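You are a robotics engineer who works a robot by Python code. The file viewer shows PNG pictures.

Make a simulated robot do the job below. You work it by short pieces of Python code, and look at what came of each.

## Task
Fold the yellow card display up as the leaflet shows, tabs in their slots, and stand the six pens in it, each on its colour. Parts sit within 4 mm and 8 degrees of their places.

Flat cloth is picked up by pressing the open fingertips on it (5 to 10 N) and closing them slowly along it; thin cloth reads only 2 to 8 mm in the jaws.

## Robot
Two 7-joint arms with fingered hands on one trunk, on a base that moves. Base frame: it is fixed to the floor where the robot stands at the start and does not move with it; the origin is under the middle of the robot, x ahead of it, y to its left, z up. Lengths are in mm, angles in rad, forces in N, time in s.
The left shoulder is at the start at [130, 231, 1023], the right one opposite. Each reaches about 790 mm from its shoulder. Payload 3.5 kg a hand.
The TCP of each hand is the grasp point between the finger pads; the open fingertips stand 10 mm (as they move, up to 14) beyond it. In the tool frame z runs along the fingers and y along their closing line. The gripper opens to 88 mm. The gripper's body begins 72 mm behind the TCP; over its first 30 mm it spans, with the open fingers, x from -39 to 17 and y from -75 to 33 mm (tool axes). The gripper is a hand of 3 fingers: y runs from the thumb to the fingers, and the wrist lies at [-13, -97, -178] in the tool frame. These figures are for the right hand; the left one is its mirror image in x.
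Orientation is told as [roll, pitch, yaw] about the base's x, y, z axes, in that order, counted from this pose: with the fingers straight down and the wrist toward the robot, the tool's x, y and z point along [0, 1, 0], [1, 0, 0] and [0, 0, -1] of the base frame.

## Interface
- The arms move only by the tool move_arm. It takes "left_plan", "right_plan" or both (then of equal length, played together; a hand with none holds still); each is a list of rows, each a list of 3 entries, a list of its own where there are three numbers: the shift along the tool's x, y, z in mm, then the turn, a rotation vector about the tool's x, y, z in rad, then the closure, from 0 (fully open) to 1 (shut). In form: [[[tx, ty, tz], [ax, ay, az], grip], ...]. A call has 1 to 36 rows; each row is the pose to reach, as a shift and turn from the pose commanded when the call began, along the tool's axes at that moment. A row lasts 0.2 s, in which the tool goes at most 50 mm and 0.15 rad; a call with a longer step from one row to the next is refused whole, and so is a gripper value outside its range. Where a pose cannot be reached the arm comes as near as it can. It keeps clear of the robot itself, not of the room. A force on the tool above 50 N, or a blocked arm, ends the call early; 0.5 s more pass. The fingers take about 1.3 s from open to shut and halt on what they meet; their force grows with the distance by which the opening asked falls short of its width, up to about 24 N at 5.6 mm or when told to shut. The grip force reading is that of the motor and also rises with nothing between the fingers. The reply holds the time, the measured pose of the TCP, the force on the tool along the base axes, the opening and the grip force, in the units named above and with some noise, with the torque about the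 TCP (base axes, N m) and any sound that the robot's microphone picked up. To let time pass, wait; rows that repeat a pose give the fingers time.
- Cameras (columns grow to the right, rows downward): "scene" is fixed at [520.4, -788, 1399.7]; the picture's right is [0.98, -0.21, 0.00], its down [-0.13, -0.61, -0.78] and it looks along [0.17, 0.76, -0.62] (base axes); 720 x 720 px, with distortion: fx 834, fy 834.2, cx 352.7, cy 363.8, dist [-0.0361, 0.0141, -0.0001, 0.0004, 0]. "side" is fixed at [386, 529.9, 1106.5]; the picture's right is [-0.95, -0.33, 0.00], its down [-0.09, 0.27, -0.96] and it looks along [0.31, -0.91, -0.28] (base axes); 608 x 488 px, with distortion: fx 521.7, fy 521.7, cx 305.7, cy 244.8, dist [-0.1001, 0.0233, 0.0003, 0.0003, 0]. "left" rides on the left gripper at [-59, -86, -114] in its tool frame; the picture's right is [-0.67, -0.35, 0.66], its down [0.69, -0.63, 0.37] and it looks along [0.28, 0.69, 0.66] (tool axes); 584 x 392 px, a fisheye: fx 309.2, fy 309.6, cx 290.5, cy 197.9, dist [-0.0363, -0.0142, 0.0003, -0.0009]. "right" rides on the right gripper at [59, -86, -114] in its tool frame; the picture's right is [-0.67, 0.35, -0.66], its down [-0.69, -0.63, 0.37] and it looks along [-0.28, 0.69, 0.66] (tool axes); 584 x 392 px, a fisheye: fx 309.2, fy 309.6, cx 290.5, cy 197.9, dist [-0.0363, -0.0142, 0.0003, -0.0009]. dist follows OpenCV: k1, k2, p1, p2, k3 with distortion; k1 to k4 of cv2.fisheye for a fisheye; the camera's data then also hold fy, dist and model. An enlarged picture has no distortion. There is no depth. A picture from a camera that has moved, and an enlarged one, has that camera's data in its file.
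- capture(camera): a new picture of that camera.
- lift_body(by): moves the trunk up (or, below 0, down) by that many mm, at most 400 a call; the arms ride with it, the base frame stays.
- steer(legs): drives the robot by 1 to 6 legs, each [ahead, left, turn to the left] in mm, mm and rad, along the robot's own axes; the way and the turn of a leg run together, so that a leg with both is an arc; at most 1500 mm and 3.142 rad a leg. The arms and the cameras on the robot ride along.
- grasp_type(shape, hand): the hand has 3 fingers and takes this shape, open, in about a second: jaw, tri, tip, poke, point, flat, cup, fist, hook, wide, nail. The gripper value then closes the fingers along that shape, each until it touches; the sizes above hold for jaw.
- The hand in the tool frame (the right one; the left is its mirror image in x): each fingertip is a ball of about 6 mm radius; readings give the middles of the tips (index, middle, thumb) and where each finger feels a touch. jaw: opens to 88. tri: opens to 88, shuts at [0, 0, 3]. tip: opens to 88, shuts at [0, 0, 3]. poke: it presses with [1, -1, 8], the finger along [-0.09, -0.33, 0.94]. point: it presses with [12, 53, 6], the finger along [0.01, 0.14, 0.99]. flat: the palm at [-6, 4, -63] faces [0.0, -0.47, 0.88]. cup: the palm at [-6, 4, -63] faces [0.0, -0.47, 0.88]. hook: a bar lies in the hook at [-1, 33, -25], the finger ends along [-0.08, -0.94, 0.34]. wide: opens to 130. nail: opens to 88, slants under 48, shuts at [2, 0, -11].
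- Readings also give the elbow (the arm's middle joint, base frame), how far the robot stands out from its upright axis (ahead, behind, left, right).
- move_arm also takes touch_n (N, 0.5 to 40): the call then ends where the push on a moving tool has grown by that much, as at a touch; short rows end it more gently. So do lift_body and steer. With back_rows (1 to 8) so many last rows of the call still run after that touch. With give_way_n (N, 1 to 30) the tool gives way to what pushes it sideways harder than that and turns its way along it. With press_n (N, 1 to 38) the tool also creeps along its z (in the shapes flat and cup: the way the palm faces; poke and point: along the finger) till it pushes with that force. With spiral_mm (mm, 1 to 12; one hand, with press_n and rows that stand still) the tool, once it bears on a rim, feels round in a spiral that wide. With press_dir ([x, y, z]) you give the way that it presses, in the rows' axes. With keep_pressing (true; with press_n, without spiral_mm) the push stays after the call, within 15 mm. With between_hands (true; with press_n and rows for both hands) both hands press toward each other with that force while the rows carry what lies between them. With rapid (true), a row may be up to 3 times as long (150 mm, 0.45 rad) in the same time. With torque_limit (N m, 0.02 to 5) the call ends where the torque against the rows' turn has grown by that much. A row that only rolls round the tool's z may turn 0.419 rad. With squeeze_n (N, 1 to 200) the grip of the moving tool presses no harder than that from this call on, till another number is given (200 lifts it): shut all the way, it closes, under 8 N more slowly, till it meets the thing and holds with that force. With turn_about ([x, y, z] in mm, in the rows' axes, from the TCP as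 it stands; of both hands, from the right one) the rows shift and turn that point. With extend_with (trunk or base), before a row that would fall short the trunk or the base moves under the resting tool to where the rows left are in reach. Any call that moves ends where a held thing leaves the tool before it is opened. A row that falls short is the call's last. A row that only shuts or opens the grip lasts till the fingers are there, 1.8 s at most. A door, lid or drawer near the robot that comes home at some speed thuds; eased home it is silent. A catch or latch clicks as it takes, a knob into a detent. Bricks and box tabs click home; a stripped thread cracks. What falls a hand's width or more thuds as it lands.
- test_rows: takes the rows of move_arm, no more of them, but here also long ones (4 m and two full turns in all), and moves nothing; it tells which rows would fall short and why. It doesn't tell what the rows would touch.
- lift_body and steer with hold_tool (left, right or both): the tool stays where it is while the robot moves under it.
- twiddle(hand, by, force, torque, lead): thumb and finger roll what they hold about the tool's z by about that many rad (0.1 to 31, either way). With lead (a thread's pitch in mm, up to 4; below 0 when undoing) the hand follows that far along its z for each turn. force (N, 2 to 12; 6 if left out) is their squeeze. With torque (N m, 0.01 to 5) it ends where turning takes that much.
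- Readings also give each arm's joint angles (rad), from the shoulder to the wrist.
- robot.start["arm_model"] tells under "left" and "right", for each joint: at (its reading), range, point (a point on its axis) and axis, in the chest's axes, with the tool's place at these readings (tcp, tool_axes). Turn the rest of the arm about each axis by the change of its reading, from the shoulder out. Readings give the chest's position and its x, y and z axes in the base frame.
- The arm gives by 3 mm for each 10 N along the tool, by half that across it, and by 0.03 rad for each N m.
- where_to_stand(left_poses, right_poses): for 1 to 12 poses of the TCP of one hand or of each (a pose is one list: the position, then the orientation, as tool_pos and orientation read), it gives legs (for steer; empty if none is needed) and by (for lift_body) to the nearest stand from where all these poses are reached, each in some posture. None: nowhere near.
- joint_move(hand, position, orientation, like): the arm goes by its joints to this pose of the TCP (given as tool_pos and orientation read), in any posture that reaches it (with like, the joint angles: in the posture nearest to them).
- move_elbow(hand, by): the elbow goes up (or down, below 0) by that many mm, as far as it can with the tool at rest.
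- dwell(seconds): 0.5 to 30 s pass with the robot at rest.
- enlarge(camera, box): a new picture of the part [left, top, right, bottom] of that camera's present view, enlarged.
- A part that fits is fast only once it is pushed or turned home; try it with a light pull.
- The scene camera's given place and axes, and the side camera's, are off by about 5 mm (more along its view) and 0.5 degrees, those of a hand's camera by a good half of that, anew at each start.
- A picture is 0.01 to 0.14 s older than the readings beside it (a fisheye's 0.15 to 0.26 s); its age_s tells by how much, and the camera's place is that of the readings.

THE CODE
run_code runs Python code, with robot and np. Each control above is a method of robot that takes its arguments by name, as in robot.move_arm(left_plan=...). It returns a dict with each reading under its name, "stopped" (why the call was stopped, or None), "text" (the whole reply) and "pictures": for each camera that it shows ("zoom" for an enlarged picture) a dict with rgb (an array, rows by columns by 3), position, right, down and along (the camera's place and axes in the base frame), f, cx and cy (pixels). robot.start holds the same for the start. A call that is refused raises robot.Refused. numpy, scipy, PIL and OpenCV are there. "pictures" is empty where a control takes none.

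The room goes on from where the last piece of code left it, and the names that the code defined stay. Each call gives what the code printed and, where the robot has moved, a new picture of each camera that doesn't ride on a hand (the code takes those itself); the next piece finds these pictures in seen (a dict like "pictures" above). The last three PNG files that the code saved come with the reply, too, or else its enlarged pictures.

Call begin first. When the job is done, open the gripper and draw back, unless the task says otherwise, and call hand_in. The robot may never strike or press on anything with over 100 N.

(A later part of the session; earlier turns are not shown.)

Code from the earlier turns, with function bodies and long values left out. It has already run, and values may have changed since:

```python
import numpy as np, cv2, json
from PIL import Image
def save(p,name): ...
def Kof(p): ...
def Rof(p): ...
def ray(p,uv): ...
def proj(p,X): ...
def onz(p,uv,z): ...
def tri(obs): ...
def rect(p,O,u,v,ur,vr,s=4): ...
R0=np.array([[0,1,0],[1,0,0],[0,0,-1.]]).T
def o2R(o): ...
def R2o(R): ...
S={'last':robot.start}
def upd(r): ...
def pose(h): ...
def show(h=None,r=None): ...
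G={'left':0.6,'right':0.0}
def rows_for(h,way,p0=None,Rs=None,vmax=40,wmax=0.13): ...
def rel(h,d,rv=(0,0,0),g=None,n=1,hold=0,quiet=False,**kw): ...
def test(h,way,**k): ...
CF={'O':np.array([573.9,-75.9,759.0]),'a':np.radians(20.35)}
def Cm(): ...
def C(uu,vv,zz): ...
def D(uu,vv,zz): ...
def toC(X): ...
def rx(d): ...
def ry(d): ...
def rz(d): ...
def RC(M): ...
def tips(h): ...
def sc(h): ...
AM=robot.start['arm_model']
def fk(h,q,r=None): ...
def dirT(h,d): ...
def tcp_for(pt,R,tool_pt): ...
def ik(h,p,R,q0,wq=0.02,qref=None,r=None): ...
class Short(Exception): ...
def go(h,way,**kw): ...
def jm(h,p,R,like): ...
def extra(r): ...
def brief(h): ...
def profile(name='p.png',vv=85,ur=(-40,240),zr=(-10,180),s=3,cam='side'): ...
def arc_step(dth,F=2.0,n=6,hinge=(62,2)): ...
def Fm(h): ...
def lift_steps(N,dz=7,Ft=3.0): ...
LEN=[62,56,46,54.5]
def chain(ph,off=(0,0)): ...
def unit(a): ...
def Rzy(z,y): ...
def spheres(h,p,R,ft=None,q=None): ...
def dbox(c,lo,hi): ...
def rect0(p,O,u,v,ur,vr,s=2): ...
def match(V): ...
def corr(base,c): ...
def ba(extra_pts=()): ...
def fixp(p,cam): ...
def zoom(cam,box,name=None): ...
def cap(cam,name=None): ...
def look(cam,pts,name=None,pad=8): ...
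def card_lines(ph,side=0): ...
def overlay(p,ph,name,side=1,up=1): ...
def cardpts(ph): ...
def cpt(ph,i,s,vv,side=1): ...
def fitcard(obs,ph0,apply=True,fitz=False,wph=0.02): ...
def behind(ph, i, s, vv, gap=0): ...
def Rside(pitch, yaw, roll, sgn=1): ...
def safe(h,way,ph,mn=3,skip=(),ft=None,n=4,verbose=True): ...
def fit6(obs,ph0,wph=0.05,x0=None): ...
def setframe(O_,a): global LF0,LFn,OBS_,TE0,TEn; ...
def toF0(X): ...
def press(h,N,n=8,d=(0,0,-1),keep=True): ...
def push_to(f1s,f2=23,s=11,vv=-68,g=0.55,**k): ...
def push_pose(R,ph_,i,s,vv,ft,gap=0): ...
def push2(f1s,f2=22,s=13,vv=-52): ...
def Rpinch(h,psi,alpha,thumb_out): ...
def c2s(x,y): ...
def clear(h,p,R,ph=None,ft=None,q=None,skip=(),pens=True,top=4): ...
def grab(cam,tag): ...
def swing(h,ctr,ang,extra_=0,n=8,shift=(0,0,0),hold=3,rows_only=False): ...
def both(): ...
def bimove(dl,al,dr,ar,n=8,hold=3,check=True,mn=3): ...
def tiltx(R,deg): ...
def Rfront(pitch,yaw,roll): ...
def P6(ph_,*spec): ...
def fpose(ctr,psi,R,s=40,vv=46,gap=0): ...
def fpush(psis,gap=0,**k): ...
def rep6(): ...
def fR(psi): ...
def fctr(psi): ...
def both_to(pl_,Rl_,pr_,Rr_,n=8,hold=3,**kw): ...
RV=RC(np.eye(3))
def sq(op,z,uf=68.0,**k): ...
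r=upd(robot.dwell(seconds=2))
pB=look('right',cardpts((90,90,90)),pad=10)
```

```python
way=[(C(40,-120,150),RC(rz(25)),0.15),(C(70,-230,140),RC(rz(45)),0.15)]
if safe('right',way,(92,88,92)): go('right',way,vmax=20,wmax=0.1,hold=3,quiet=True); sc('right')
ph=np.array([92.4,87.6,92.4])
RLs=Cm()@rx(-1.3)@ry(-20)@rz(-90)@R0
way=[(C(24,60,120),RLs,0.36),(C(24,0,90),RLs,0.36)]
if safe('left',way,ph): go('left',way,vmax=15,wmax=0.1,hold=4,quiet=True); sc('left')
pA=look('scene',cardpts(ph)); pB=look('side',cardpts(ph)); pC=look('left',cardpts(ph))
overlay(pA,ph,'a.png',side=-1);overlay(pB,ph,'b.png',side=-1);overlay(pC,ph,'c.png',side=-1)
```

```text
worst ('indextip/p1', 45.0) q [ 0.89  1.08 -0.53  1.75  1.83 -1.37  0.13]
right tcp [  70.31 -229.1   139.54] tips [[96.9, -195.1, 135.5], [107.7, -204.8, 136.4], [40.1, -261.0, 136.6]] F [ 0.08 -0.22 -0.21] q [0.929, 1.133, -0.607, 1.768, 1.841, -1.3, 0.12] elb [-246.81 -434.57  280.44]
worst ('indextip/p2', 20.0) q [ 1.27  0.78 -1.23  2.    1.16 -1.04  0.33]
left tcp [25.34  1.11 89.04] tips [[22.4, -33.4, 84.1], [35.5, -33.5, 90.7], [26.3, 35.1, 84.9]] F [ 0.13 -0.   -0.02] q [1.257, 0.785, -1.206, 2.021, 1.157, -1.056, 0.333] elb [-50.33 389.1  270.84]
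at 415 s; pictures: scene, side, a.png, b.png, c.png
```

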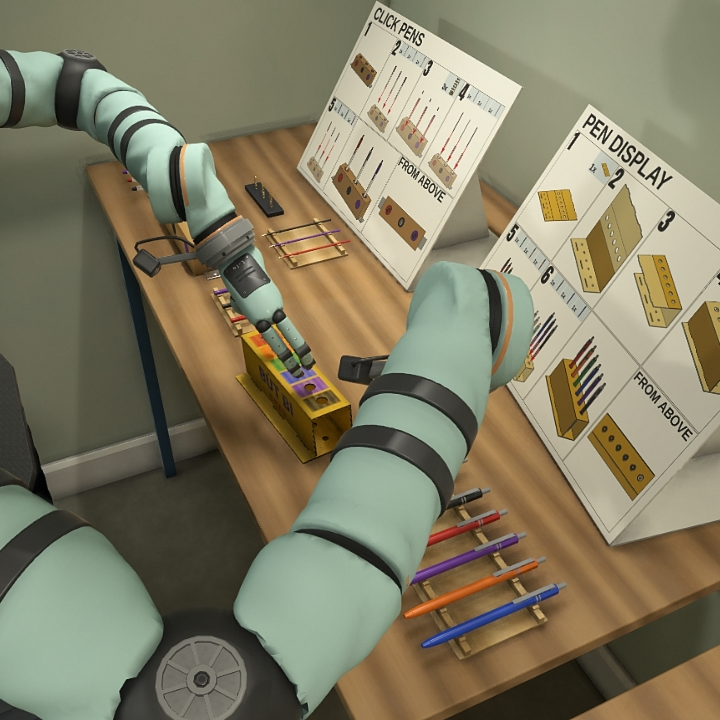

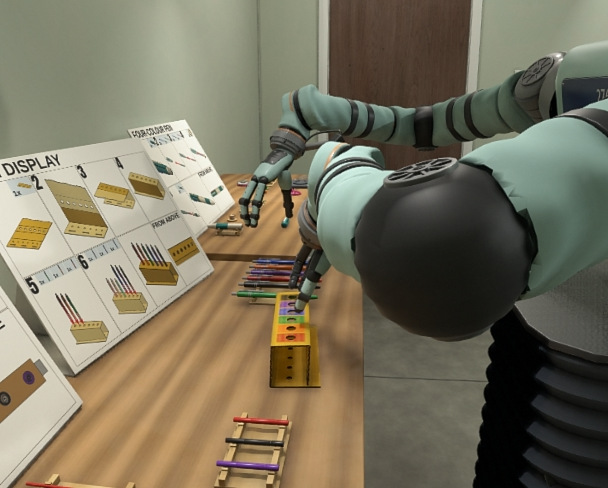

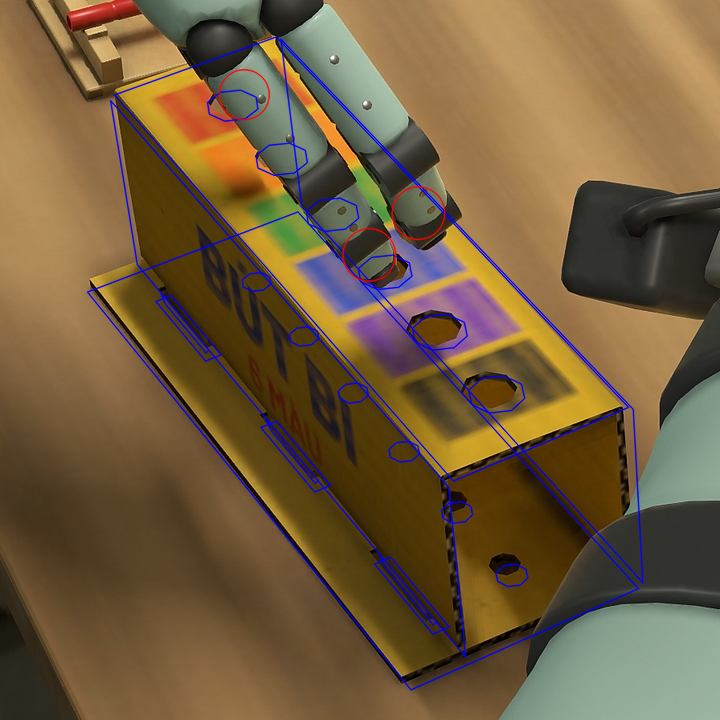

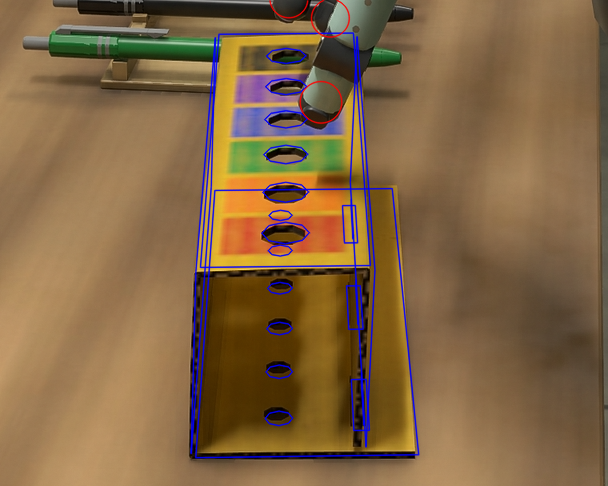

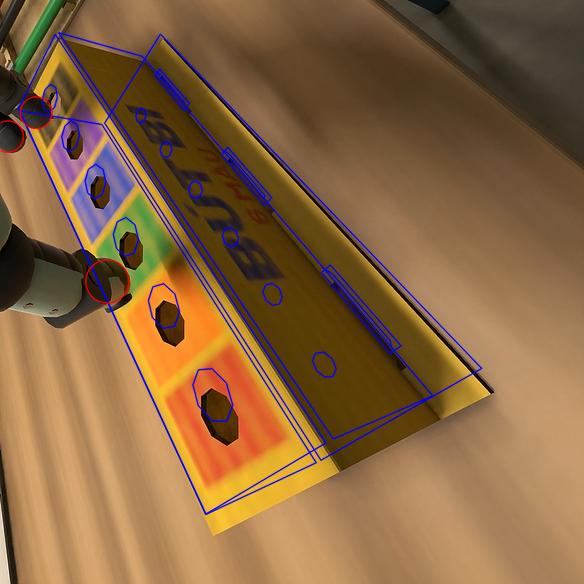

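```python
rel('left',D(-1,0,-13),n=2,quiet=True)
r=rel('left',(0,0,-12),n=12,touch_n=2,quiet=True); brief('left')
press('left',8,keep=False); both()
profile('p.png',ur=(-30,90),zr=(-10,90),s=6)
for k in range(2):
    r=rel('left',D(4,0,0),n=3,hold=4,press_n=8,press_dir=dirT('left',(0,0,-1)),quiet=True); brief('left')
profile('q.png',ur=(-30,90),zr=(-10,90),s=6)
```

```text
> stopped in row 8 (left hand): the force on the tool changed by as much as was asked; the commanded pose now lies on the row's line, as far along as the tool got
l tcp [22.34 -0.99 71.74] tip0 [ 19.37 -35.52  66.82] F [ 0.17  0.47 -0.6 ] w 55.7 touch None press None
l tcp [19.57 -1.57 70.54] tip0 [ 16.06 -35.78  66.36] F [-1.71 -0.13  6.77] w 55.5 touch [[-7.4, 36.5, 8.7], None, [-3.2, -39.2, 9.9]] press None
[[-5.0, 34.1, 3.5], [9.8, 34.7, 2.7], [0.3, -35.0, 1.8]]
l tcp [19.57 -1.57 70.54] F [-1.71 -0.13  6.77] T [-0.06  0.06 -0.01] w 55.5 tips [[-5.0, 34.1, 3.5], [9.8, 34.7, 2.7], [0.3, -35.0, 1.8]] touch [[-7.4, 36.5, 8.7], None, [-3.2, -39.2, 9.9]]
r tcp [  70.18 -229.16  139.94] F [ 0.06 -0.13  0.17] T [-0.07 -0.01  0.01] w 76.7 tips [[5.1, 42.9, 4.3], [-9.4, 43.6, 3.4], [-1.0, -43.9, 2.7]] touch None
l tcp [24.75 -0.49 70.64] tip0 [ 22.1  -34.29  66.59] F [-3.08  0.11  8.23] w 58.8 touch [[-7.1, 36.7, 10.0], None, [-3.4, -40.0, 10.5]] press None
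l tcp [28.82  0.15 69.34] tip0 [ 25.13 -29.76  65.27] F [-1.38  0.58  7.5 ] w 49.9 touch [[-7.2, 31.7, 8.8], None, [-1.3, -34.8, 8.6]] press None
at 424 s; pictures: scene, side, p.png, q.png
```

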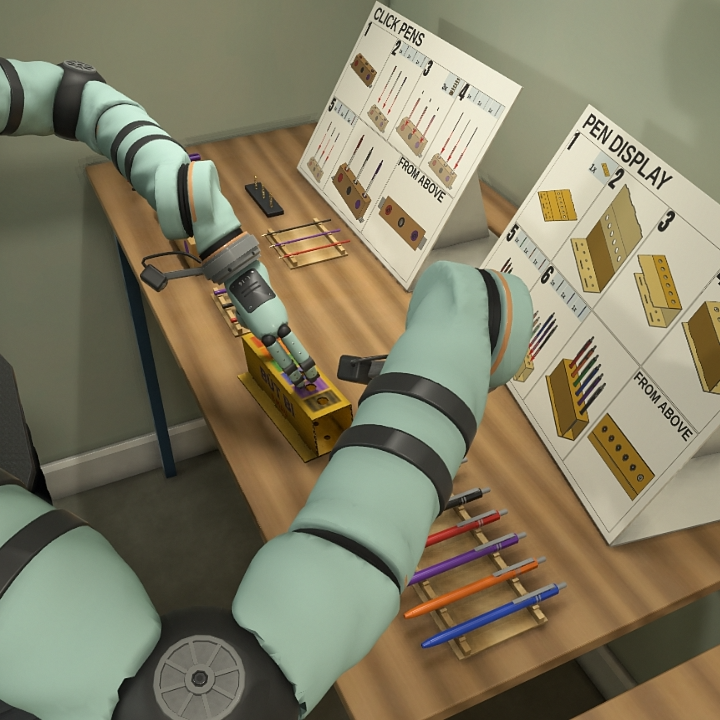

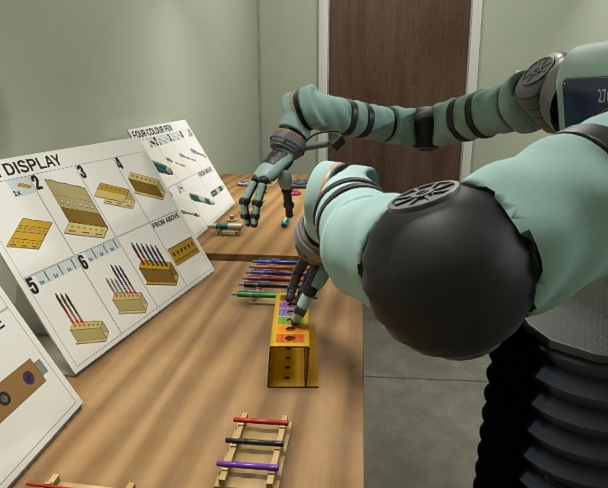

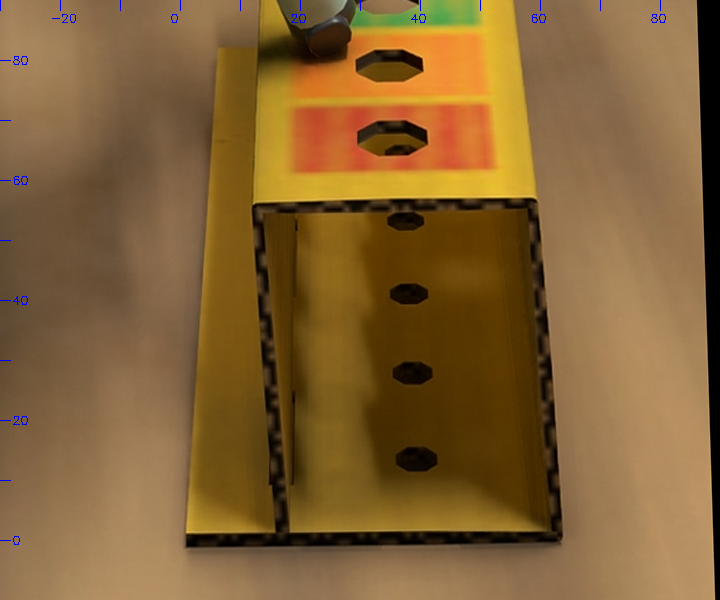

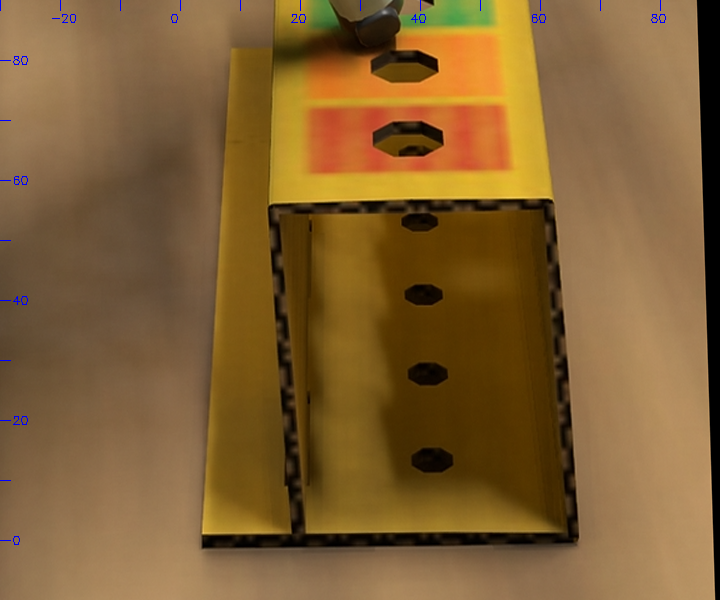

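```python
both()
r=rel('left',[0,0,25],n=4,hold=3)
both()
profile('p.png',ur=(-30,90),zr=(-10,90),s=8)
```

```text
l tcp [28.82  0.15 69.34] F [-1.38  0.58  7.5 ] T [-0.08  0.03  0.  ] w 49.9 tips [[-5.1, 29.8, 3.3], [8.9, 33.2, 3.3], [1.3, -30.7, 2.0]] touch [[-7.2, 31.7, 8.8], None, [-1.3, -34.8, 8.6]]
r tcp [  69.76 -229.44  139.84] F [-0.04 -0.05 -0.2 ] T [ 0.02 -0.02 -0.01] w 76.7 tips [[5.1, 42.9, 4.3], [-9.4, 43.6, 3.4], [-1.0, -43.9, 2.7]] touch None
left t 425.0 pos [599.3, -73.6, 850.0] ori [0.352, -0.024, -1.217] F [0.4, 0.2, -1.0] T [-0.02, -0.01, -0.01] w 53.3 gf 0.1 stop None
l tcp [28.02  0.87 91.14] F [ 0.    0.21 -0.06] T [-0.02 -0.   -0.01] w 53.3 tips [[-5.3, 32.7, 3.0], [9.2, 33.9, 3.0], [-0.2, -33.9, 1.7]] touch None
r tcp [  70.41 -228.82  140.24] F [ 0.07 -0.28 -0.19] T [ 0.01 -0.   -0.01] w 76.7 tips [[5.1, 42.9, 4.3], [-9.4, 43.6, 3.4], [-1.0, -43.9, 2.7]] touch None
at 425 s; pictures: scene, side, p.png
```

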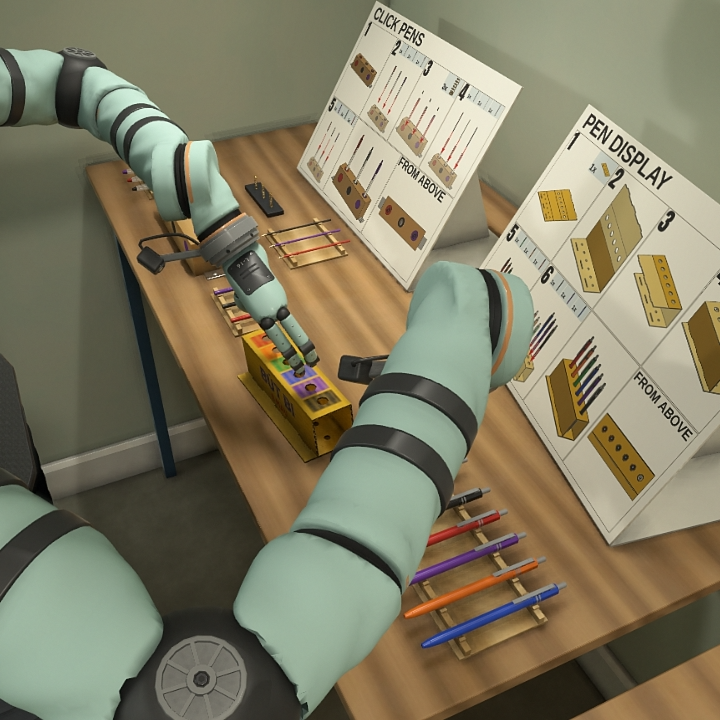

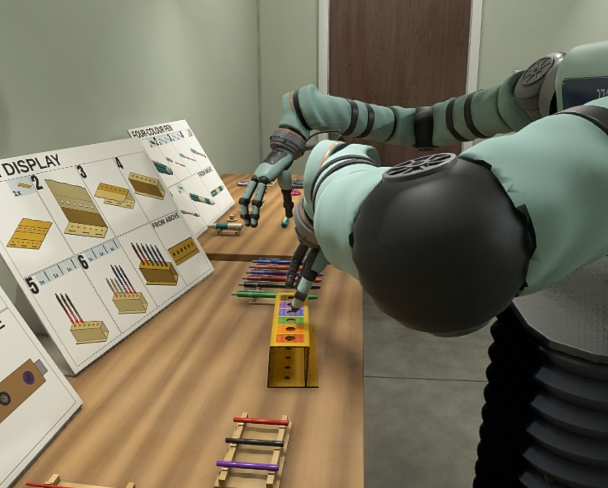

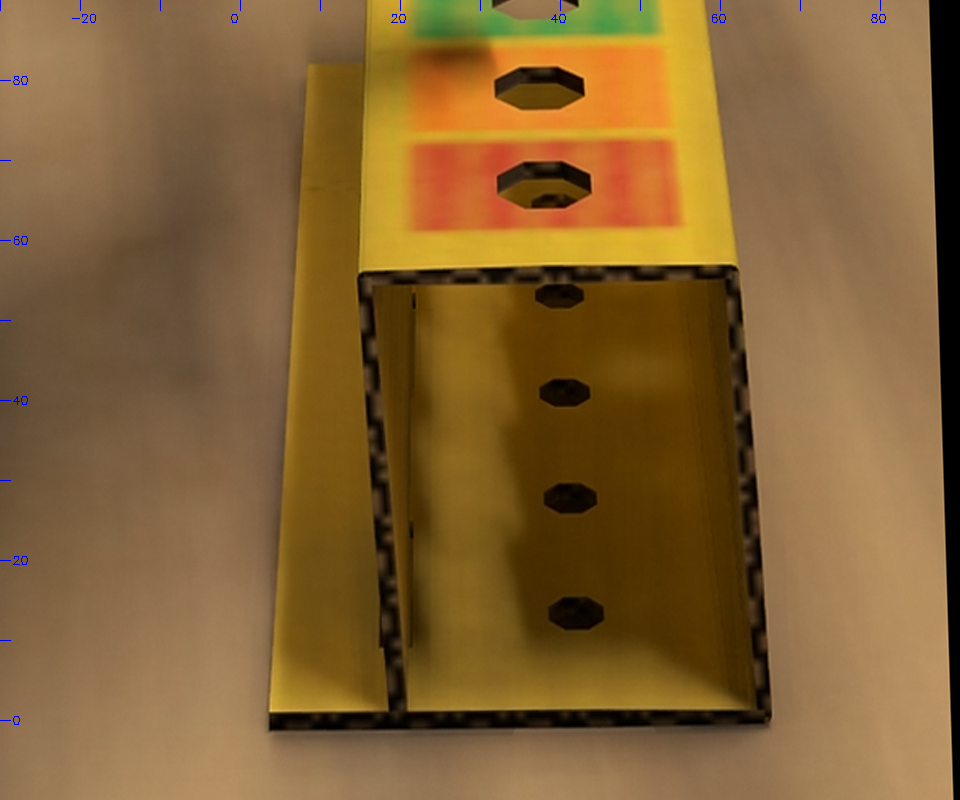

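```python
print(LEN)
for h in ('left','right'):
    print(h,S['last'][h+'_joint angles'],[j['range'] for j in robot.start['arm_model'][h]['joints']] if 'joints' in robot.start['arm_model'][h] else robot.start['arm_model'][h].keys())
pa=look('scene',np.array([C(u,v,z) for u in(0,70) for v in (-90,90) for z in (0,60)]),'a.png')
pb=look('side',np.array([C(u,v,z) for u in(0,70) for v in (-90,90) for z in (0,60)]),'b.png')
print(pa['rgb'].shape,pb['rgb'].shape)
```

```text
[62, 56, 46, 54.5]
left [1.264, 0.785, -1.204, 2.005, 1.171, -1.047, 0.316] dict_keys(['at', 'range', 'point', 'axis', 'slides', 'tcp', 'tool_axes'])
right [0.927, 1.134, -0.607, 1.772, 1.84, -1.299, 0.124] dict_keys(['at', 'range', 'point', 'axis', 'slides', 'tcp', 'tool_axes'])
(720, 720, 3) (486, 608, 3)
at 425 s; pictures: a.png, b.png
```

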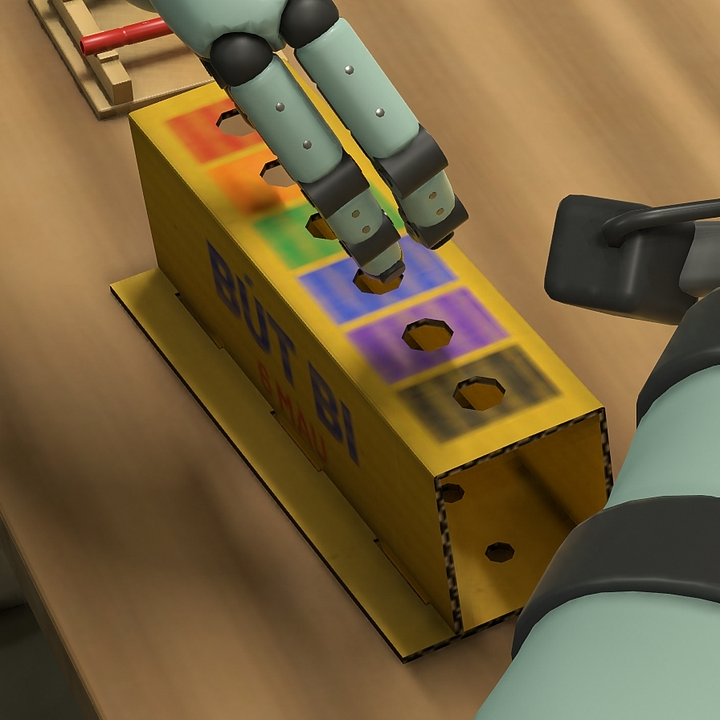

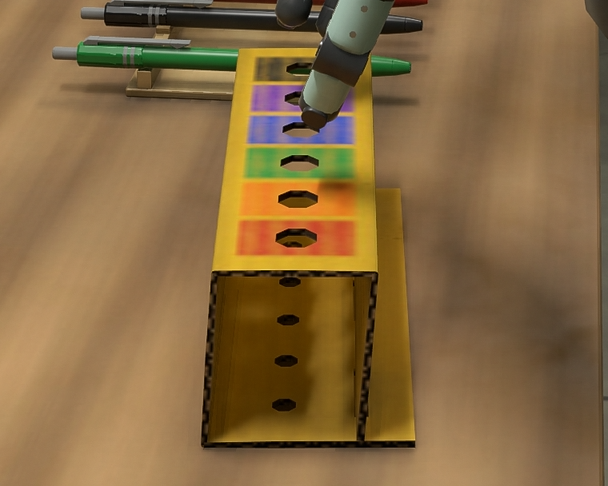

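```python
obs=[(pa,(0,0,85,1),(111,287)),(pa,(0,0,-85,1),(403,657)),(pa,(2,46.8,85,-1),(130,113)),(pa,(2,46.8,-85,-1),(434,476)),(pa,(2,-0.8,-85,-1),(604,407)),
(pb,(0,0,85,1),(415,441)),(pb,(0,0,-85,1),(400,188)),(pb,(2,-0.8,85,-1),(212,271)),(pb,(2,46.8,85,-1),(377,271)),(pb,(2,-0.8,-85,-1),(239,49)),(pb,(2,46.8,-85,-1),(369,48)),(pb,(0,62.8,85,-1),(201,447))]
ph=fitcard(obs,np.array([94,86,94.]),apply=True,fitz=False)
print(CF, chain(ph))
print(AM['right']['range'])
q0=np.array(S['last']['right_joint angles'])
phS=np.array([65,115,65.])
res=[]
ftopen=np.array([[5,49,2],[-9,50,3],[0,-50,1.]]); ftshut=np.array([[5,6,3],[-9,6,3],[0,-7,3.]])
for pitch in (35,45,55):
  for yaw in (30,50,70):
    for roll in (0,30,60,90,120):
        R=Rside(pitch,yaw,roll,1)
        for nm,ft in (('open',ftopen),('shut',ftshut)):
            T=np.array([Cm().T@R@t for t in ft])
            # lowest tip at z=8, the most forward tip touching the back
            i=np.argmin(T[:,0]); 
            if T[i,2]-T[:,2].min()>5: continue
            p=C(*(np.array([63.3+6.2+2,0,8+T[i,2]-T[:,2].min()])-T[i]))
            q,e,ea,_=ik('right',p,R,q0)
            c=clear('right',p,R,phS,ft=ft,q=q,top=40)
            c=[x for x in c if 'tip/' not in x[0]][:2]
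            print(pitch,yaw,roll,nm,i,round(e),q.round(2),c)
```

```text
shift [ 2.64  2.17 -0.02] yaw 19.19 ph [94.32 86.87 94.  ] res [1.32 0.5  1.12 0.53 0.46 0.44 0.42 1.03 0.21 1.23 0.28 0.53]
{'O': array([575.02, -81.1 , 758.83]), 'a': np.float64(0.3349300149448472)} [[ 0.    1.25]
 [62.    1.25]
 [57.78 57.09]
 [11.79 56.14]
 [16.72  1.86]]
[[-1.15192, 2.96706], [-0.40143, 2.56563], [-2.56563, 2.56563], [0.03491, 2.51327], [-2.86234, 2.86234], [-2.86234, 2.86234], [-3.00197, 3.00197]]
35 30 0 shut 1 0 [ 1.35  0.46 -1.24  1.09  2.06 -1.56  2.21] [('thumb/p1', -6.0), ('thumb/p2', -6.0)]
35 30 120 open 2 0 [ 1.04  0.16 -0.37  0.58  2.34 -1.53 -0.49] [('wrist/pens', -2.0), ('thumb/p1', 0.0)]
35 30 120 shut 2 0 [ 0.91  0.25 -0.41  0.78  2.37 -1.52 -0.45] [('wrist/pens', -18.0), ('forearm/pens', -9.0)]
35 50 0 shut 1 0 [ 1.38  0.31 -1.17  0.85  2.1  -1.76  1.86] [('thumb/p1', -6.0), ('thumb/p2', -3.0)]
35 50 120 open 2 7 [ 1.26  0.07 -0.32  0.2   2.35 -1.82 -0.6 ] [('thumb/p1', 3.0), ('thumb/p2', 11.0)]
35 50 120 shut 2 6 [ 1.21  0.12 -0.3   0.2   2.37 -1.93 -0.59] [('wrist/pens', -13.0), ('index/p1', -2.0)]
45 30 0 shut 1 0 [ 1.37  0.45 -1.26  1.18  1.91 -1.61  2.39] [('thumb/p1', -10.0), ('thumb/p2', -6.0)]
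45 30 120 open 2 0 [ 1.    0.24 -0.51  0.83  2.2  -1.37 -0.43] [('thumb/p1', -2.0), ('thumb/p2', 0.0)]
45 30 120 shut 2 0 [ 0.89  0.33 -0.52  0.98  2.22 -1.37 -0.41] [('thumb/p2', -13.0), ('thumb/p1', -13.0)]
45 50 120 open 2 3 [ 1.29  0.06 -0.36  0.21  2.27 -1.81 -0.65] [('thumb/p1', 0.0), ('thumb/p2', 4.0)]
55 30 0 shut 1 0 [ 1.39  0.41 -1.28  1.25  1.79 -1.72  2.57] [('thumb/p1', -9.0), ('thumb/p2', -5.0)]
55 30 120 open 2 0 [ 0.99  0.3  -0.62  1.    2.04 -1.24 -0.35] [('thumb/p1', -6.0), ('thumb/p2', -4.0)]
55 30 120 shut 2 0 [ 0.89  0.4  -0.62  1.14  2.06 -1.25 -0.34] [('thumb/p2', -13.0), ('thumb/p1', -9.0)]
55 50 120 open 2 0 [ 1.2   0.12 -0.51  0.52  2.22 -1.71 -0.57] [('thumb/p1', -2.0), ('thumb/p2', -2.0)]
at 425 s; pictures: none, as the robot has not moved
```

```python
pl,Rl=pose('left')
way=[(pl+[0,0,50],Rl,0.36),(C(-110,170,150),Rl,0.36)]
print(safe('left',way,ph)); test('left',way)
al=32
RQ=RC(ry(al))
B=np.array([63.3+6.2+2.5,0,9.0])
pQ=tcp_for(C(*B),RQ,[-2,49.5,2.5])
print(toC(pQ))
q,e,ea,_=ik('right',pQ,RQ,q0); print(q,e)
print(clear('right',pQ,RQ,ph,ft=ftopen,q=q,top=10))
for dz in (15,30,45,60,80):
    print(dz,clear('right',pQ+[0,0,dz],RQ,ph,ft=ftopen,q=q,top=3))
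wayR=[(C(45,-120,150),RC(rz(20)@ry(15)),0),(pQ+[0,0,80],RQ,0),(pQ,RQ,0)]
test('right',wayR)
```

```text
ik error 6.567887657956022 [ 0.51  0.36 -0.14  2.46  1.93 -2.44  0.4 ]
False
left hand would fall short: row 3 (row 3: joint 4 at its end (1 is at the shoulder); short by 80.0 mm and 0.0 rad; the last pose is in reach with the trunk moved by 50.0 mm; with extend_with the robot looks for a place from which the rows are in reach)
left fingertips at the last pose, as now bent (base frame): [[425.0, 11.0, 905.0], [438.0, 15.0, 910.0], [406.0, 75.0, 907.0]]
[31.35  2.   37.35]
[ 1.37  0.47 -1.23  1.46  1.73 -1.77  1.68] 0.025495026868053727
[('middletip/table', 2.0), ('indextip/p1', 3.0), ('middletip/p1', 3.0), ('indextip/table', 3.0), ('middletip/p0', 5.0), ('indextip/p0', 6.0), ('index/p1', 7.0), ('middle/p1', 7.0), ('thumb/p2', 13.0), ('thumb/p3', 13.0)]
15 [('indextip/p1', 4.0), ('middletip/p1', 4.0), ('index/p1', 8.0)]
30 [('indextip/p1', 5.0), ('middletip/p1', 5.0), ('index/p1', 9.0)]
45 [('indextip/p1', 6.0), ('middletip/p1', 7.0), ('indextip/p2', 7.0)]
60 [('middletip/p1', 11.0), ('middletip/p2', 11.0), ('indextip/p1', 11.0)]
80 [('middletip/p1', 27.0), ('middletip/p2', 27.0), ('indextip/p1', 28.0)]
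right hand would fall short: row 4 (row 4: the arm would meet the other arm; short by 77.0 mm and 0.0 rad; another posture of the arm reaches the last pose; with extend_with the robot looks for a place from which the rows are in reach)
right fingertips at the last pose, as now bent (base frame): [[635.0, -52.0, 770.0], [640.0, -65.0, 770.0], [567.0, -81.0, 817.0]]
at 425 s; pictures: scene, side
```

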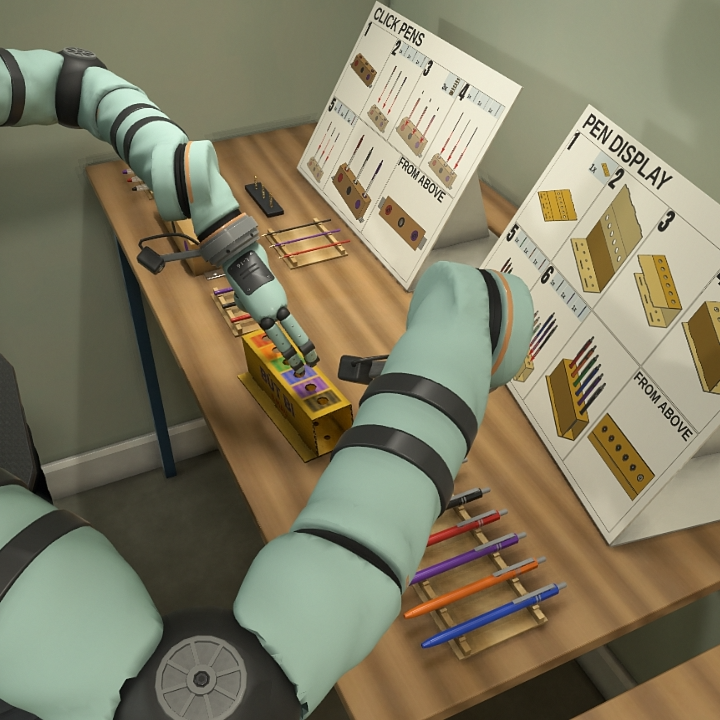

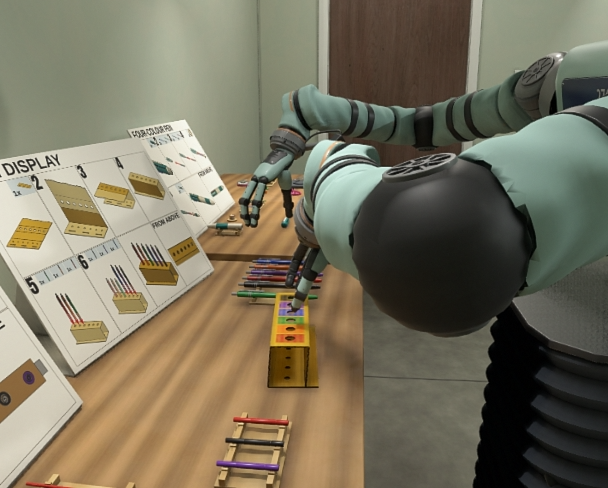

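```python
pl,Rl=pose('left')
way=[(pl+[0,0,50],Rl,0.36),(C(-10,190,170),RC(rz(-20)),0.36)]
ok=safe('left',way,ph); r=test('left',way)
ql,e,ea,pts=ik('left',way[-1][0],way[-1][1],np.array(S['last']['left_joint angles'])); print(pts.round(0))
if ok and 'short' not in r['text']:
    go('left',way,hold=2)
    print(safe('right',wayR[:2],ph)); test('right',wayR)
```

```text
worst ('indextip/p2', 36.0) q [ 0.69  0.83 -0.3   2.46  1.65 -2.32  1.68]
every row is in reach
left fingertips at the last pose, as now bent (base frame): [[538.0, 89.0, 927.0], [539.0, 103.0, 927.0], [471.0, 95.0, 927.0]]
[[ 166.   13. 1108.]
 [ 165.   80. 1110.]
 [ 191.  151. 1060.]
 [ 279.  310.  951.]
 [ 340.  253.  998.]
 [ 413.  111. 1109.]
 [ 445.  110. 1064.]]
left t 428.3 pos [505.9, 94.1, 930.2] ori [0.006, -0.002, -0.016] F [0.2, -0.6, -0.2] T [-0.02, 0.02, 0.01] w 53.5 gf 0.0 stop None
worst ('indextip/p1', 27.0) q [ 1.53  0.54 -1.21  1.54  1.95 -1.87  1.77]
True
every row is in reach
right fingertips at the last pose, as now bent (base frame): [[634.0, -52.0, 770.0], [639.0, -65.0, 771.0], [566.0, -81.0, 817.0]]
at 428 s; pictures: scene, side
```

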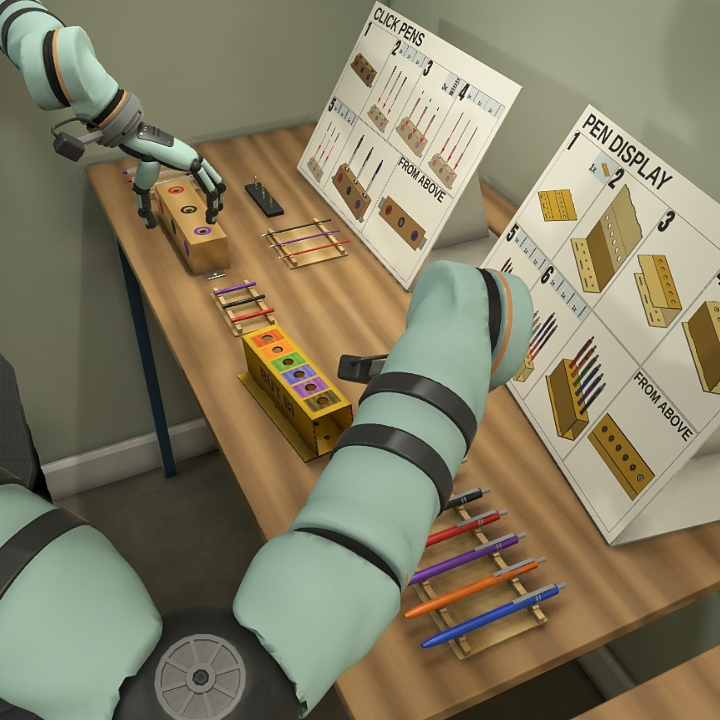

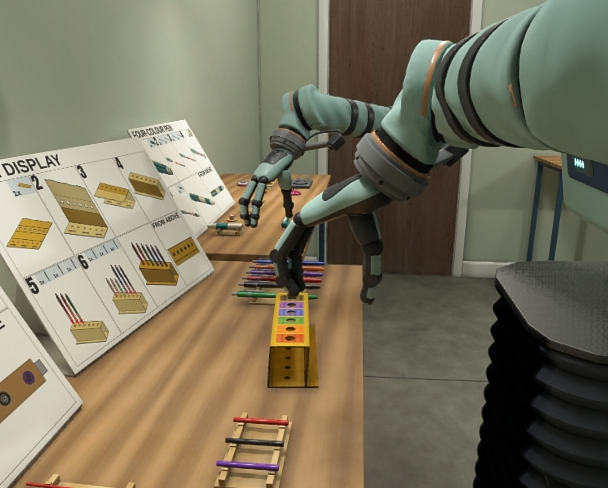

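```python
pl,Rl=pose('left')
go('left',[(pl+D(-35,25,0),Rl,0.36)],quiet=True)
go('right',wayR[:2],hold=1)
r=go('right',[(pQ+D(1.5,0,12),RQ,0)],touch_n=3,hold=3)
sc('right'); print(tips('right'))
profile('p.png',vv=0,ur=(-40,120),zr=(-50,110),s=5)
```

```text
> left hand out of reach, approached as far as the arm can: row 1 (row 1: joint 4 at its end (1 is at the shoulder); short by 20.0 mm and 0.0 rad)
Traceback (most recent call last):
  File "code105", line 2, in <module>
    go('left',[(pl+D(-35,25,0),Rl,0.36)],quiet=True)
    ~~^^^^^^^^^^^^^^^^^^^^^^^^^^^^^^^^^^^^^^^^^^^^^^
  File "code16", line 6, in go
    if 'out of reach' in r['text'] or (r['stopped'] and 'touch_n' not in kw): raise Short(r['stopped'] or 'short')
                                                                              ^^^^^^^^^^^^^^^^^^^^^^^^^^^^^^^^^^^^
Short: short
at 429 s; pictures: scene, side
```

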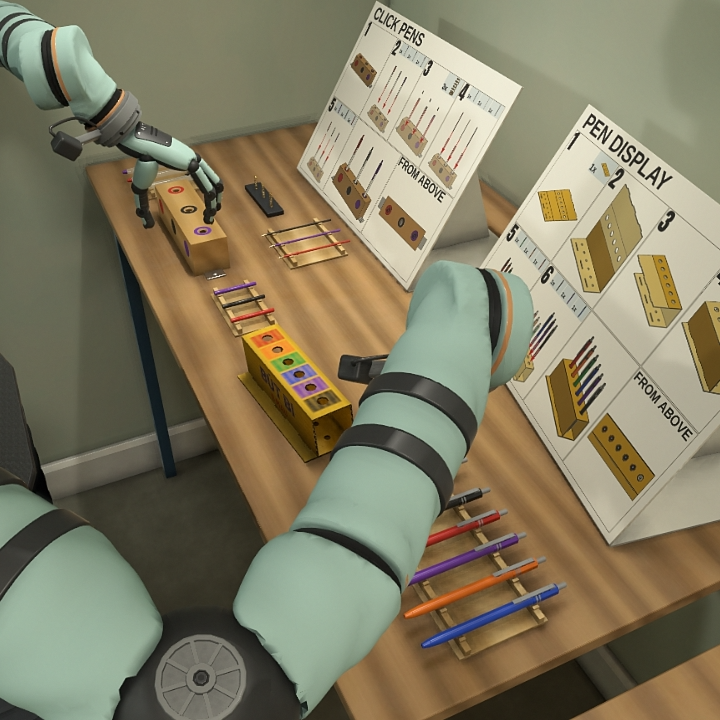

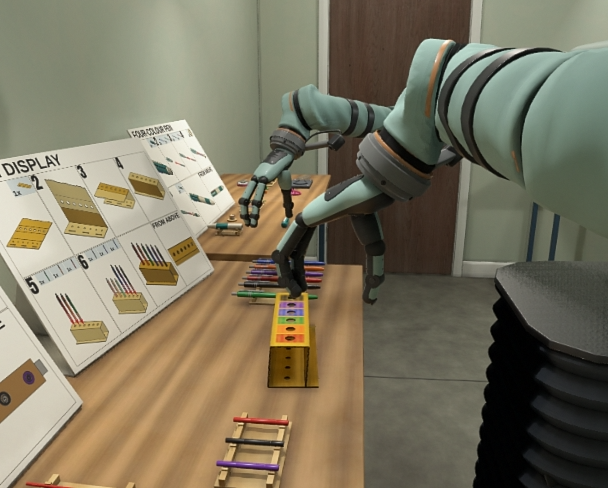

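```python
pl,Rl=pose('left')
W=pl+Rl@np.array([13,-97,-178.])
R2=Cm()@ry(22)@Cm().T@Rl
p2=W+D(25,25,0)-R2@np.array([13,-97,-178.])
r=test('left',[(p2,R2,0.36)])
if 'short' not in r['text']: go('left',[(p2,R2,0.36)],quiet=True)
go('right',wayR[:2],hold=1)
r=go('right',[(pQ+D(1.5,0,12),RQ,0)],touch_n=3,hold=3)
sc('right'); print(tips('right'))
profile('p.png',vv=0,ur=(-40,120),zr=(-50,110),s=5)
```

```text
every row is in reach
left fingertips at the last pose, as now bent (base frame): [[481.0, 97.0, 897.0], [481.0, 111.0, 895.0], [418.0, 105.0, 921.0]]
right t 432.5 pos [603.6, -67.7, 874.7] ori [-0.002, 0.562, 0.34] F [0.1, -0.5, -0.5] T [0.0, -0.04, -0.04] w 86.3 gf 0.0 stop None
right t 435.9 pos [605.1, -69.6, 808.6] ori [-0.003, 0.553, 0.33] F [-0.7, -0.5, 0.0] T [-0.01, 0.01, 0.02] w 86.3 gf 0.1 stop None
right tcp [32.19  0.98 49.77] tips [[72.4, 5.6, 22.3], [73.0, -8.6, 20.8], [-11.7, 0.8, 75.7]] F [-0.04  0.16  0.28] q [1.421, 0.501, -1.262, 1.506, 1.77, -1.756, 1.716] elb [-100.09 -262.27  282.97]
[[ 72.35   5.57  22.27]
 [ 73.02  -8.63  20.81]
 [-11.65   0.79  75.65]]
at 436 s; pictures: scene, side, p.png
```

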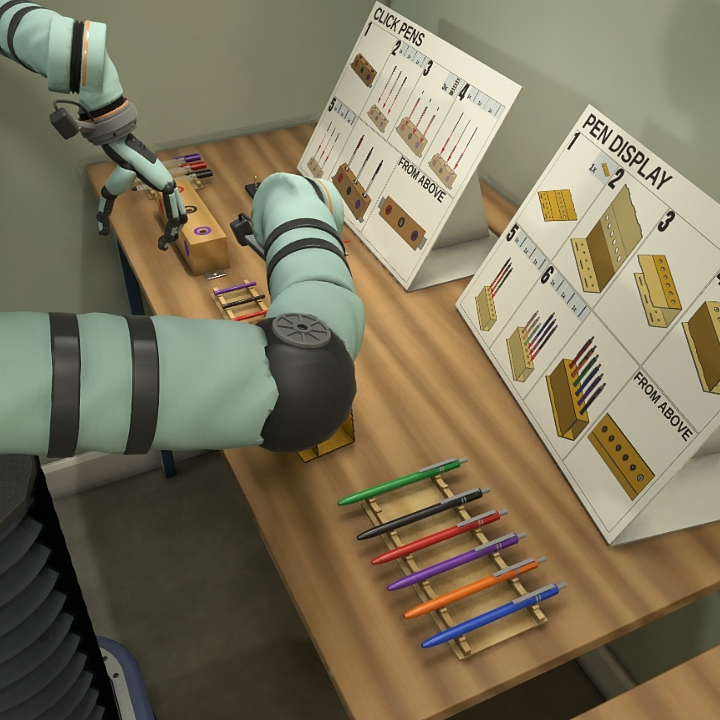

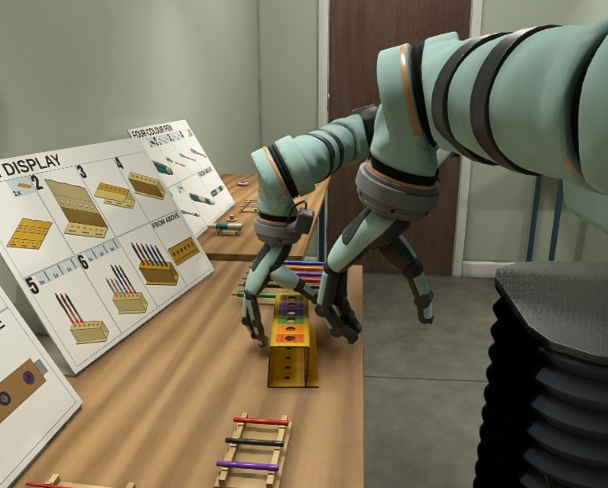

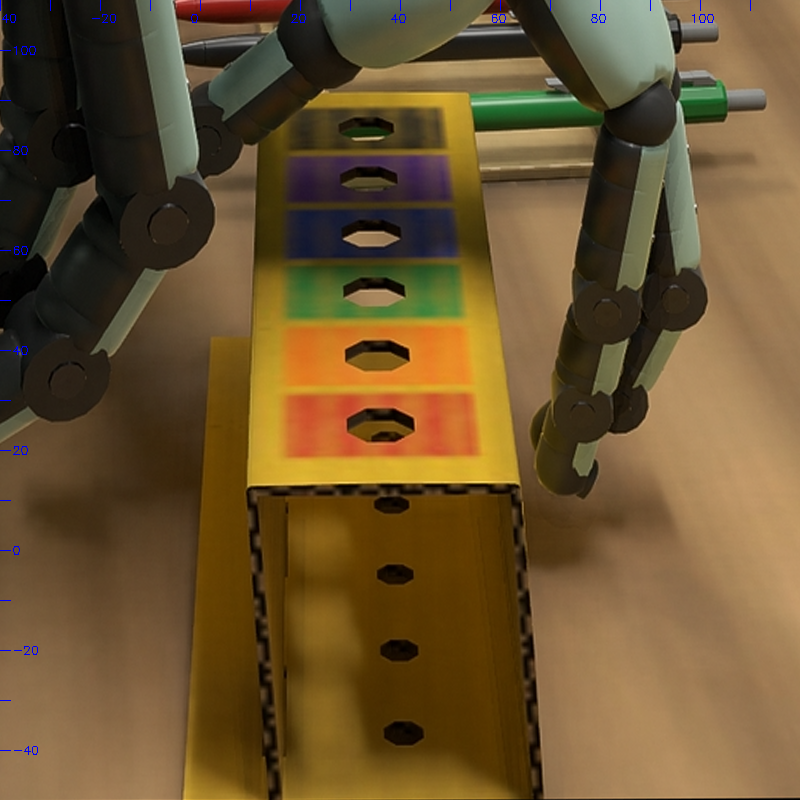

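```python
def lean(name=None):
    im=profile(None,vv=85,ur=(-15,95),zr=(-8,72),s=8)
    if name: Image.fromarray(im).save(name)
    return im
def st(h='right'):
    r=S['last']; print('w',r[h+'_opening'] if h+'_opening' in r else [k for k in r if h in k]); brief(h); print(tips(h).round(1).tolist())
r=rel('right',D(-2.5,0,-12),n=4,hold=2,touch_n=3)
st()
yq=RQ[:,1]
def sq(dw,extra_d=(0,0,0),sn=8):
    g=G['right']+dw/88
    r=rel('right',yq*dw/2+np.array(extra_d),g=g,n=2,hold=4,squeeze_n=sn,quiet=True); show('right'); brief('right'); print(tips('right').round(1).tolist()); return r
sq(8); sq(5)
lean('p.png')
print([k for k in S['last'] if 'right' in k])
```

```text
right t 437.3 pos [602.2, -69.4, 797.5] ori [-0.003, 0.553, 0.33] F [-0.2, 0.7, 0.9] T [-0.02, 0.0, 0.01] w 86.3 gf 0.1 stop None
w ['right_tool_pos', 'right_orientation', 'right_contact_force', 'right_mean force', 'right_wrist_torque', 'right_grip_width', 'right_grasp_force', 'right_shape', 'right_fingertips', 'right_joint angles', 'right_elbow', "right joints allow a turn about the tool's z of"]
r tcp [29.51  2.12 38.67] tip0 [69.68  6.72 11.17] F [0.26 0.48 0.13] w 86.3 touch None press None
[[69.7, 6.7, 11.2], [70.3, -7.5, 9.7], [-14.3, 1.9, 64.6]]
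right t 438.6 pos [606.7, -69.4, 795.1] ori [-0.003, 0.553, 0.33] F [0.1, 0.2, 0.3] T [0.0, 0.02, 0.04] w 80.7 gf 0.1 stop None
r tcp [33.76  0.64 36.27] tip0 [70.14  4.85  9.11] F [-0.04 -0.14  0.08] w 80.7 touch None press None
[[70.1, 4.9, 9.1], [71.0, -9.1, 8.6], [-6.9, 0.8, 57.5]]
right t 440.3 pos [607.9, -67.3, 794.0] ori [-0.003, 0.553, 0.33] F [0.4, 0.6, 0.1] T [0.01, 0.0, -0.02] w 78.6 gf 0.0 stop None
r tcp [35.59  2.23 35.17] tip0 [66.49  7.56  9.98] F [-0.06 -0.05 -0.12] w 78.6 touch None press None
[[66.5, 7.6, 10.0], [70.0, -7.3, 10.9], [-3.0, 2.3, 55.9]]
['right_tool_pos', 'right_orientation', 'right_contact_force', 'right_mean force', 'right_wrist_torque', 'right_grip_width', 'right_grasp_force', 'right_shape', 'right_fingertips', 'right_joint angles', 'right_elbow', "right joints allow a turn about the tool's z of"]
at 440 s; pictures: scene, side, p.png
```

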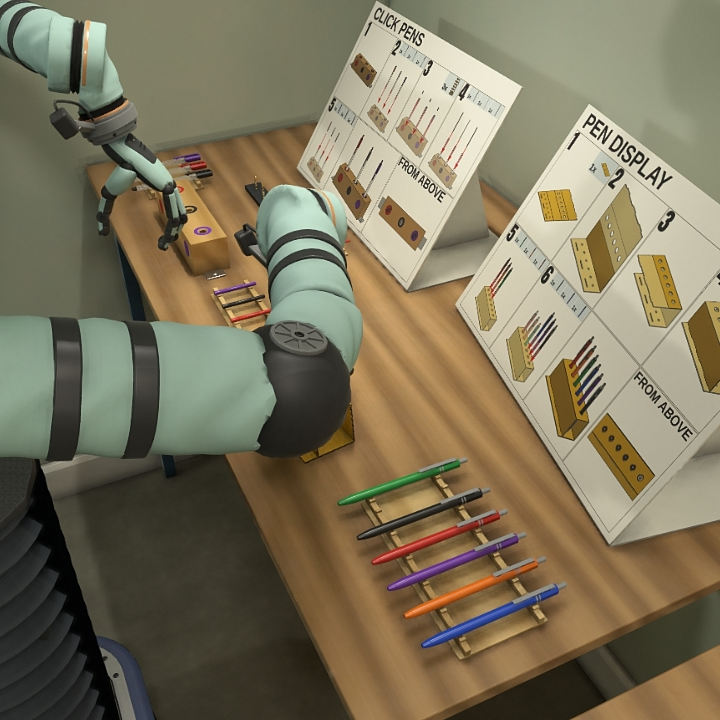

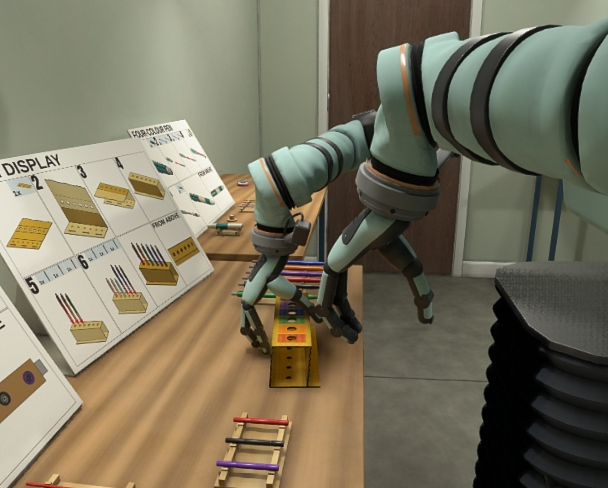

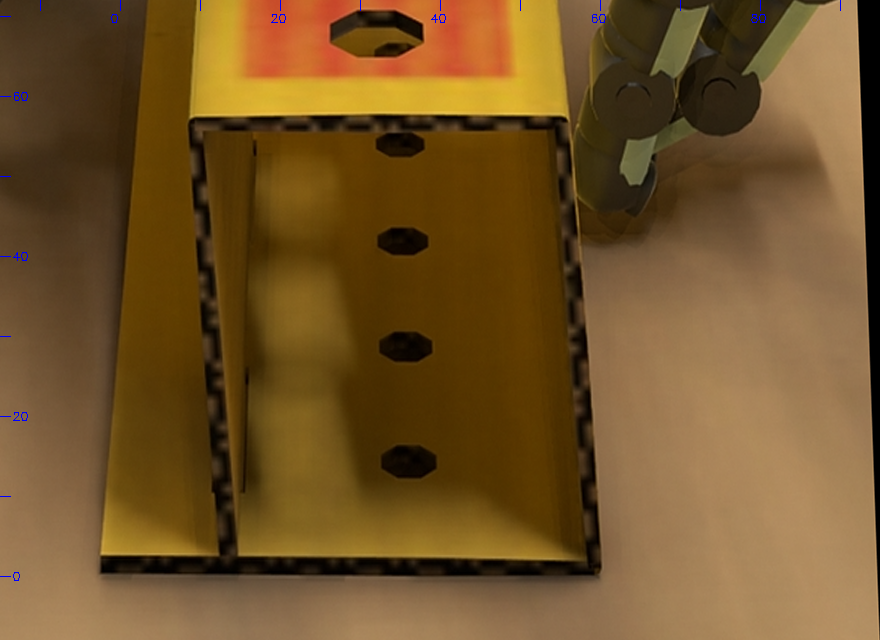

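```python
def sq(dw,extra_d=(0,0,0),sn=8,hold=5):
    g=G['right']+dw/88
    r=rel('right',yq*dw/2+np.array(extra_d),g=g,n=2,hold=hold,squeeze_n=sn,quiet=True); 
    print('g',round(g,3),'gf',r['right_grasp_force'],end=' '); brief('right'); print('   ',tips('right').round(1).tolist()); return r
ims=[]
for k in range(3):
    sq(4); ims.append(lean())
Image.fromarray(np.vstack([np.hstack([ims[0],ims[1]]),np.hstack([ims[2],ims[2]*0])])).resize((1320,960)).save('p.png')
profile('q.png',vv=0,ur=(-40,120),zr=(-50,110),s=5);
```

```text
g 0.193 gf 8.2 r tcp [36.85  1.9  34.07] tip0 [67.75  7.24  8.89] F [0.53 0.03 0.37] w 72.7 touch [[4.7, 36.0, 7.5], [-8.7, 35.2, 5.9], [-0.6, -32.1, -7.5]] press None
    [[67.8, 7.2, 8.9], [68.4, -6.8, 11.9], [4.8, 2.2, 51.2]]
g 0.239 gf 8.2 r tcp [38.17  1.75 34.67] tip0 [68.31  5.3  10.52] F [-1.04 -0.23  3.68] w 69.3 touch [[4.3, 34.1, 8.0], [-9.7, 33.7, 5.5], [0.8, -34.2, -7.5]] press None
    [[68.3, 5.3, 10.5], [68.6, -7.6, 12.3], [5.3, 1.6, 51.1]]
g 0.284 gf 8.3 r tcp [40.36  2.26 34.97] tip0 [69.29  7.11 10.98] F [-1.65 -0.31  4.69] w 67.6 touch [[4.4, 34.5, 7.4], [-9.0, 33.5, 6.4], [0.1, -33.7, -8.6]] press None
    [[69.3, 7.1, 11.0], [69.9, -7.0, 11.9], [7.5, 2.0, 51.4]]
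at 446 s; pictures: scene, side, p.png, q.png
```

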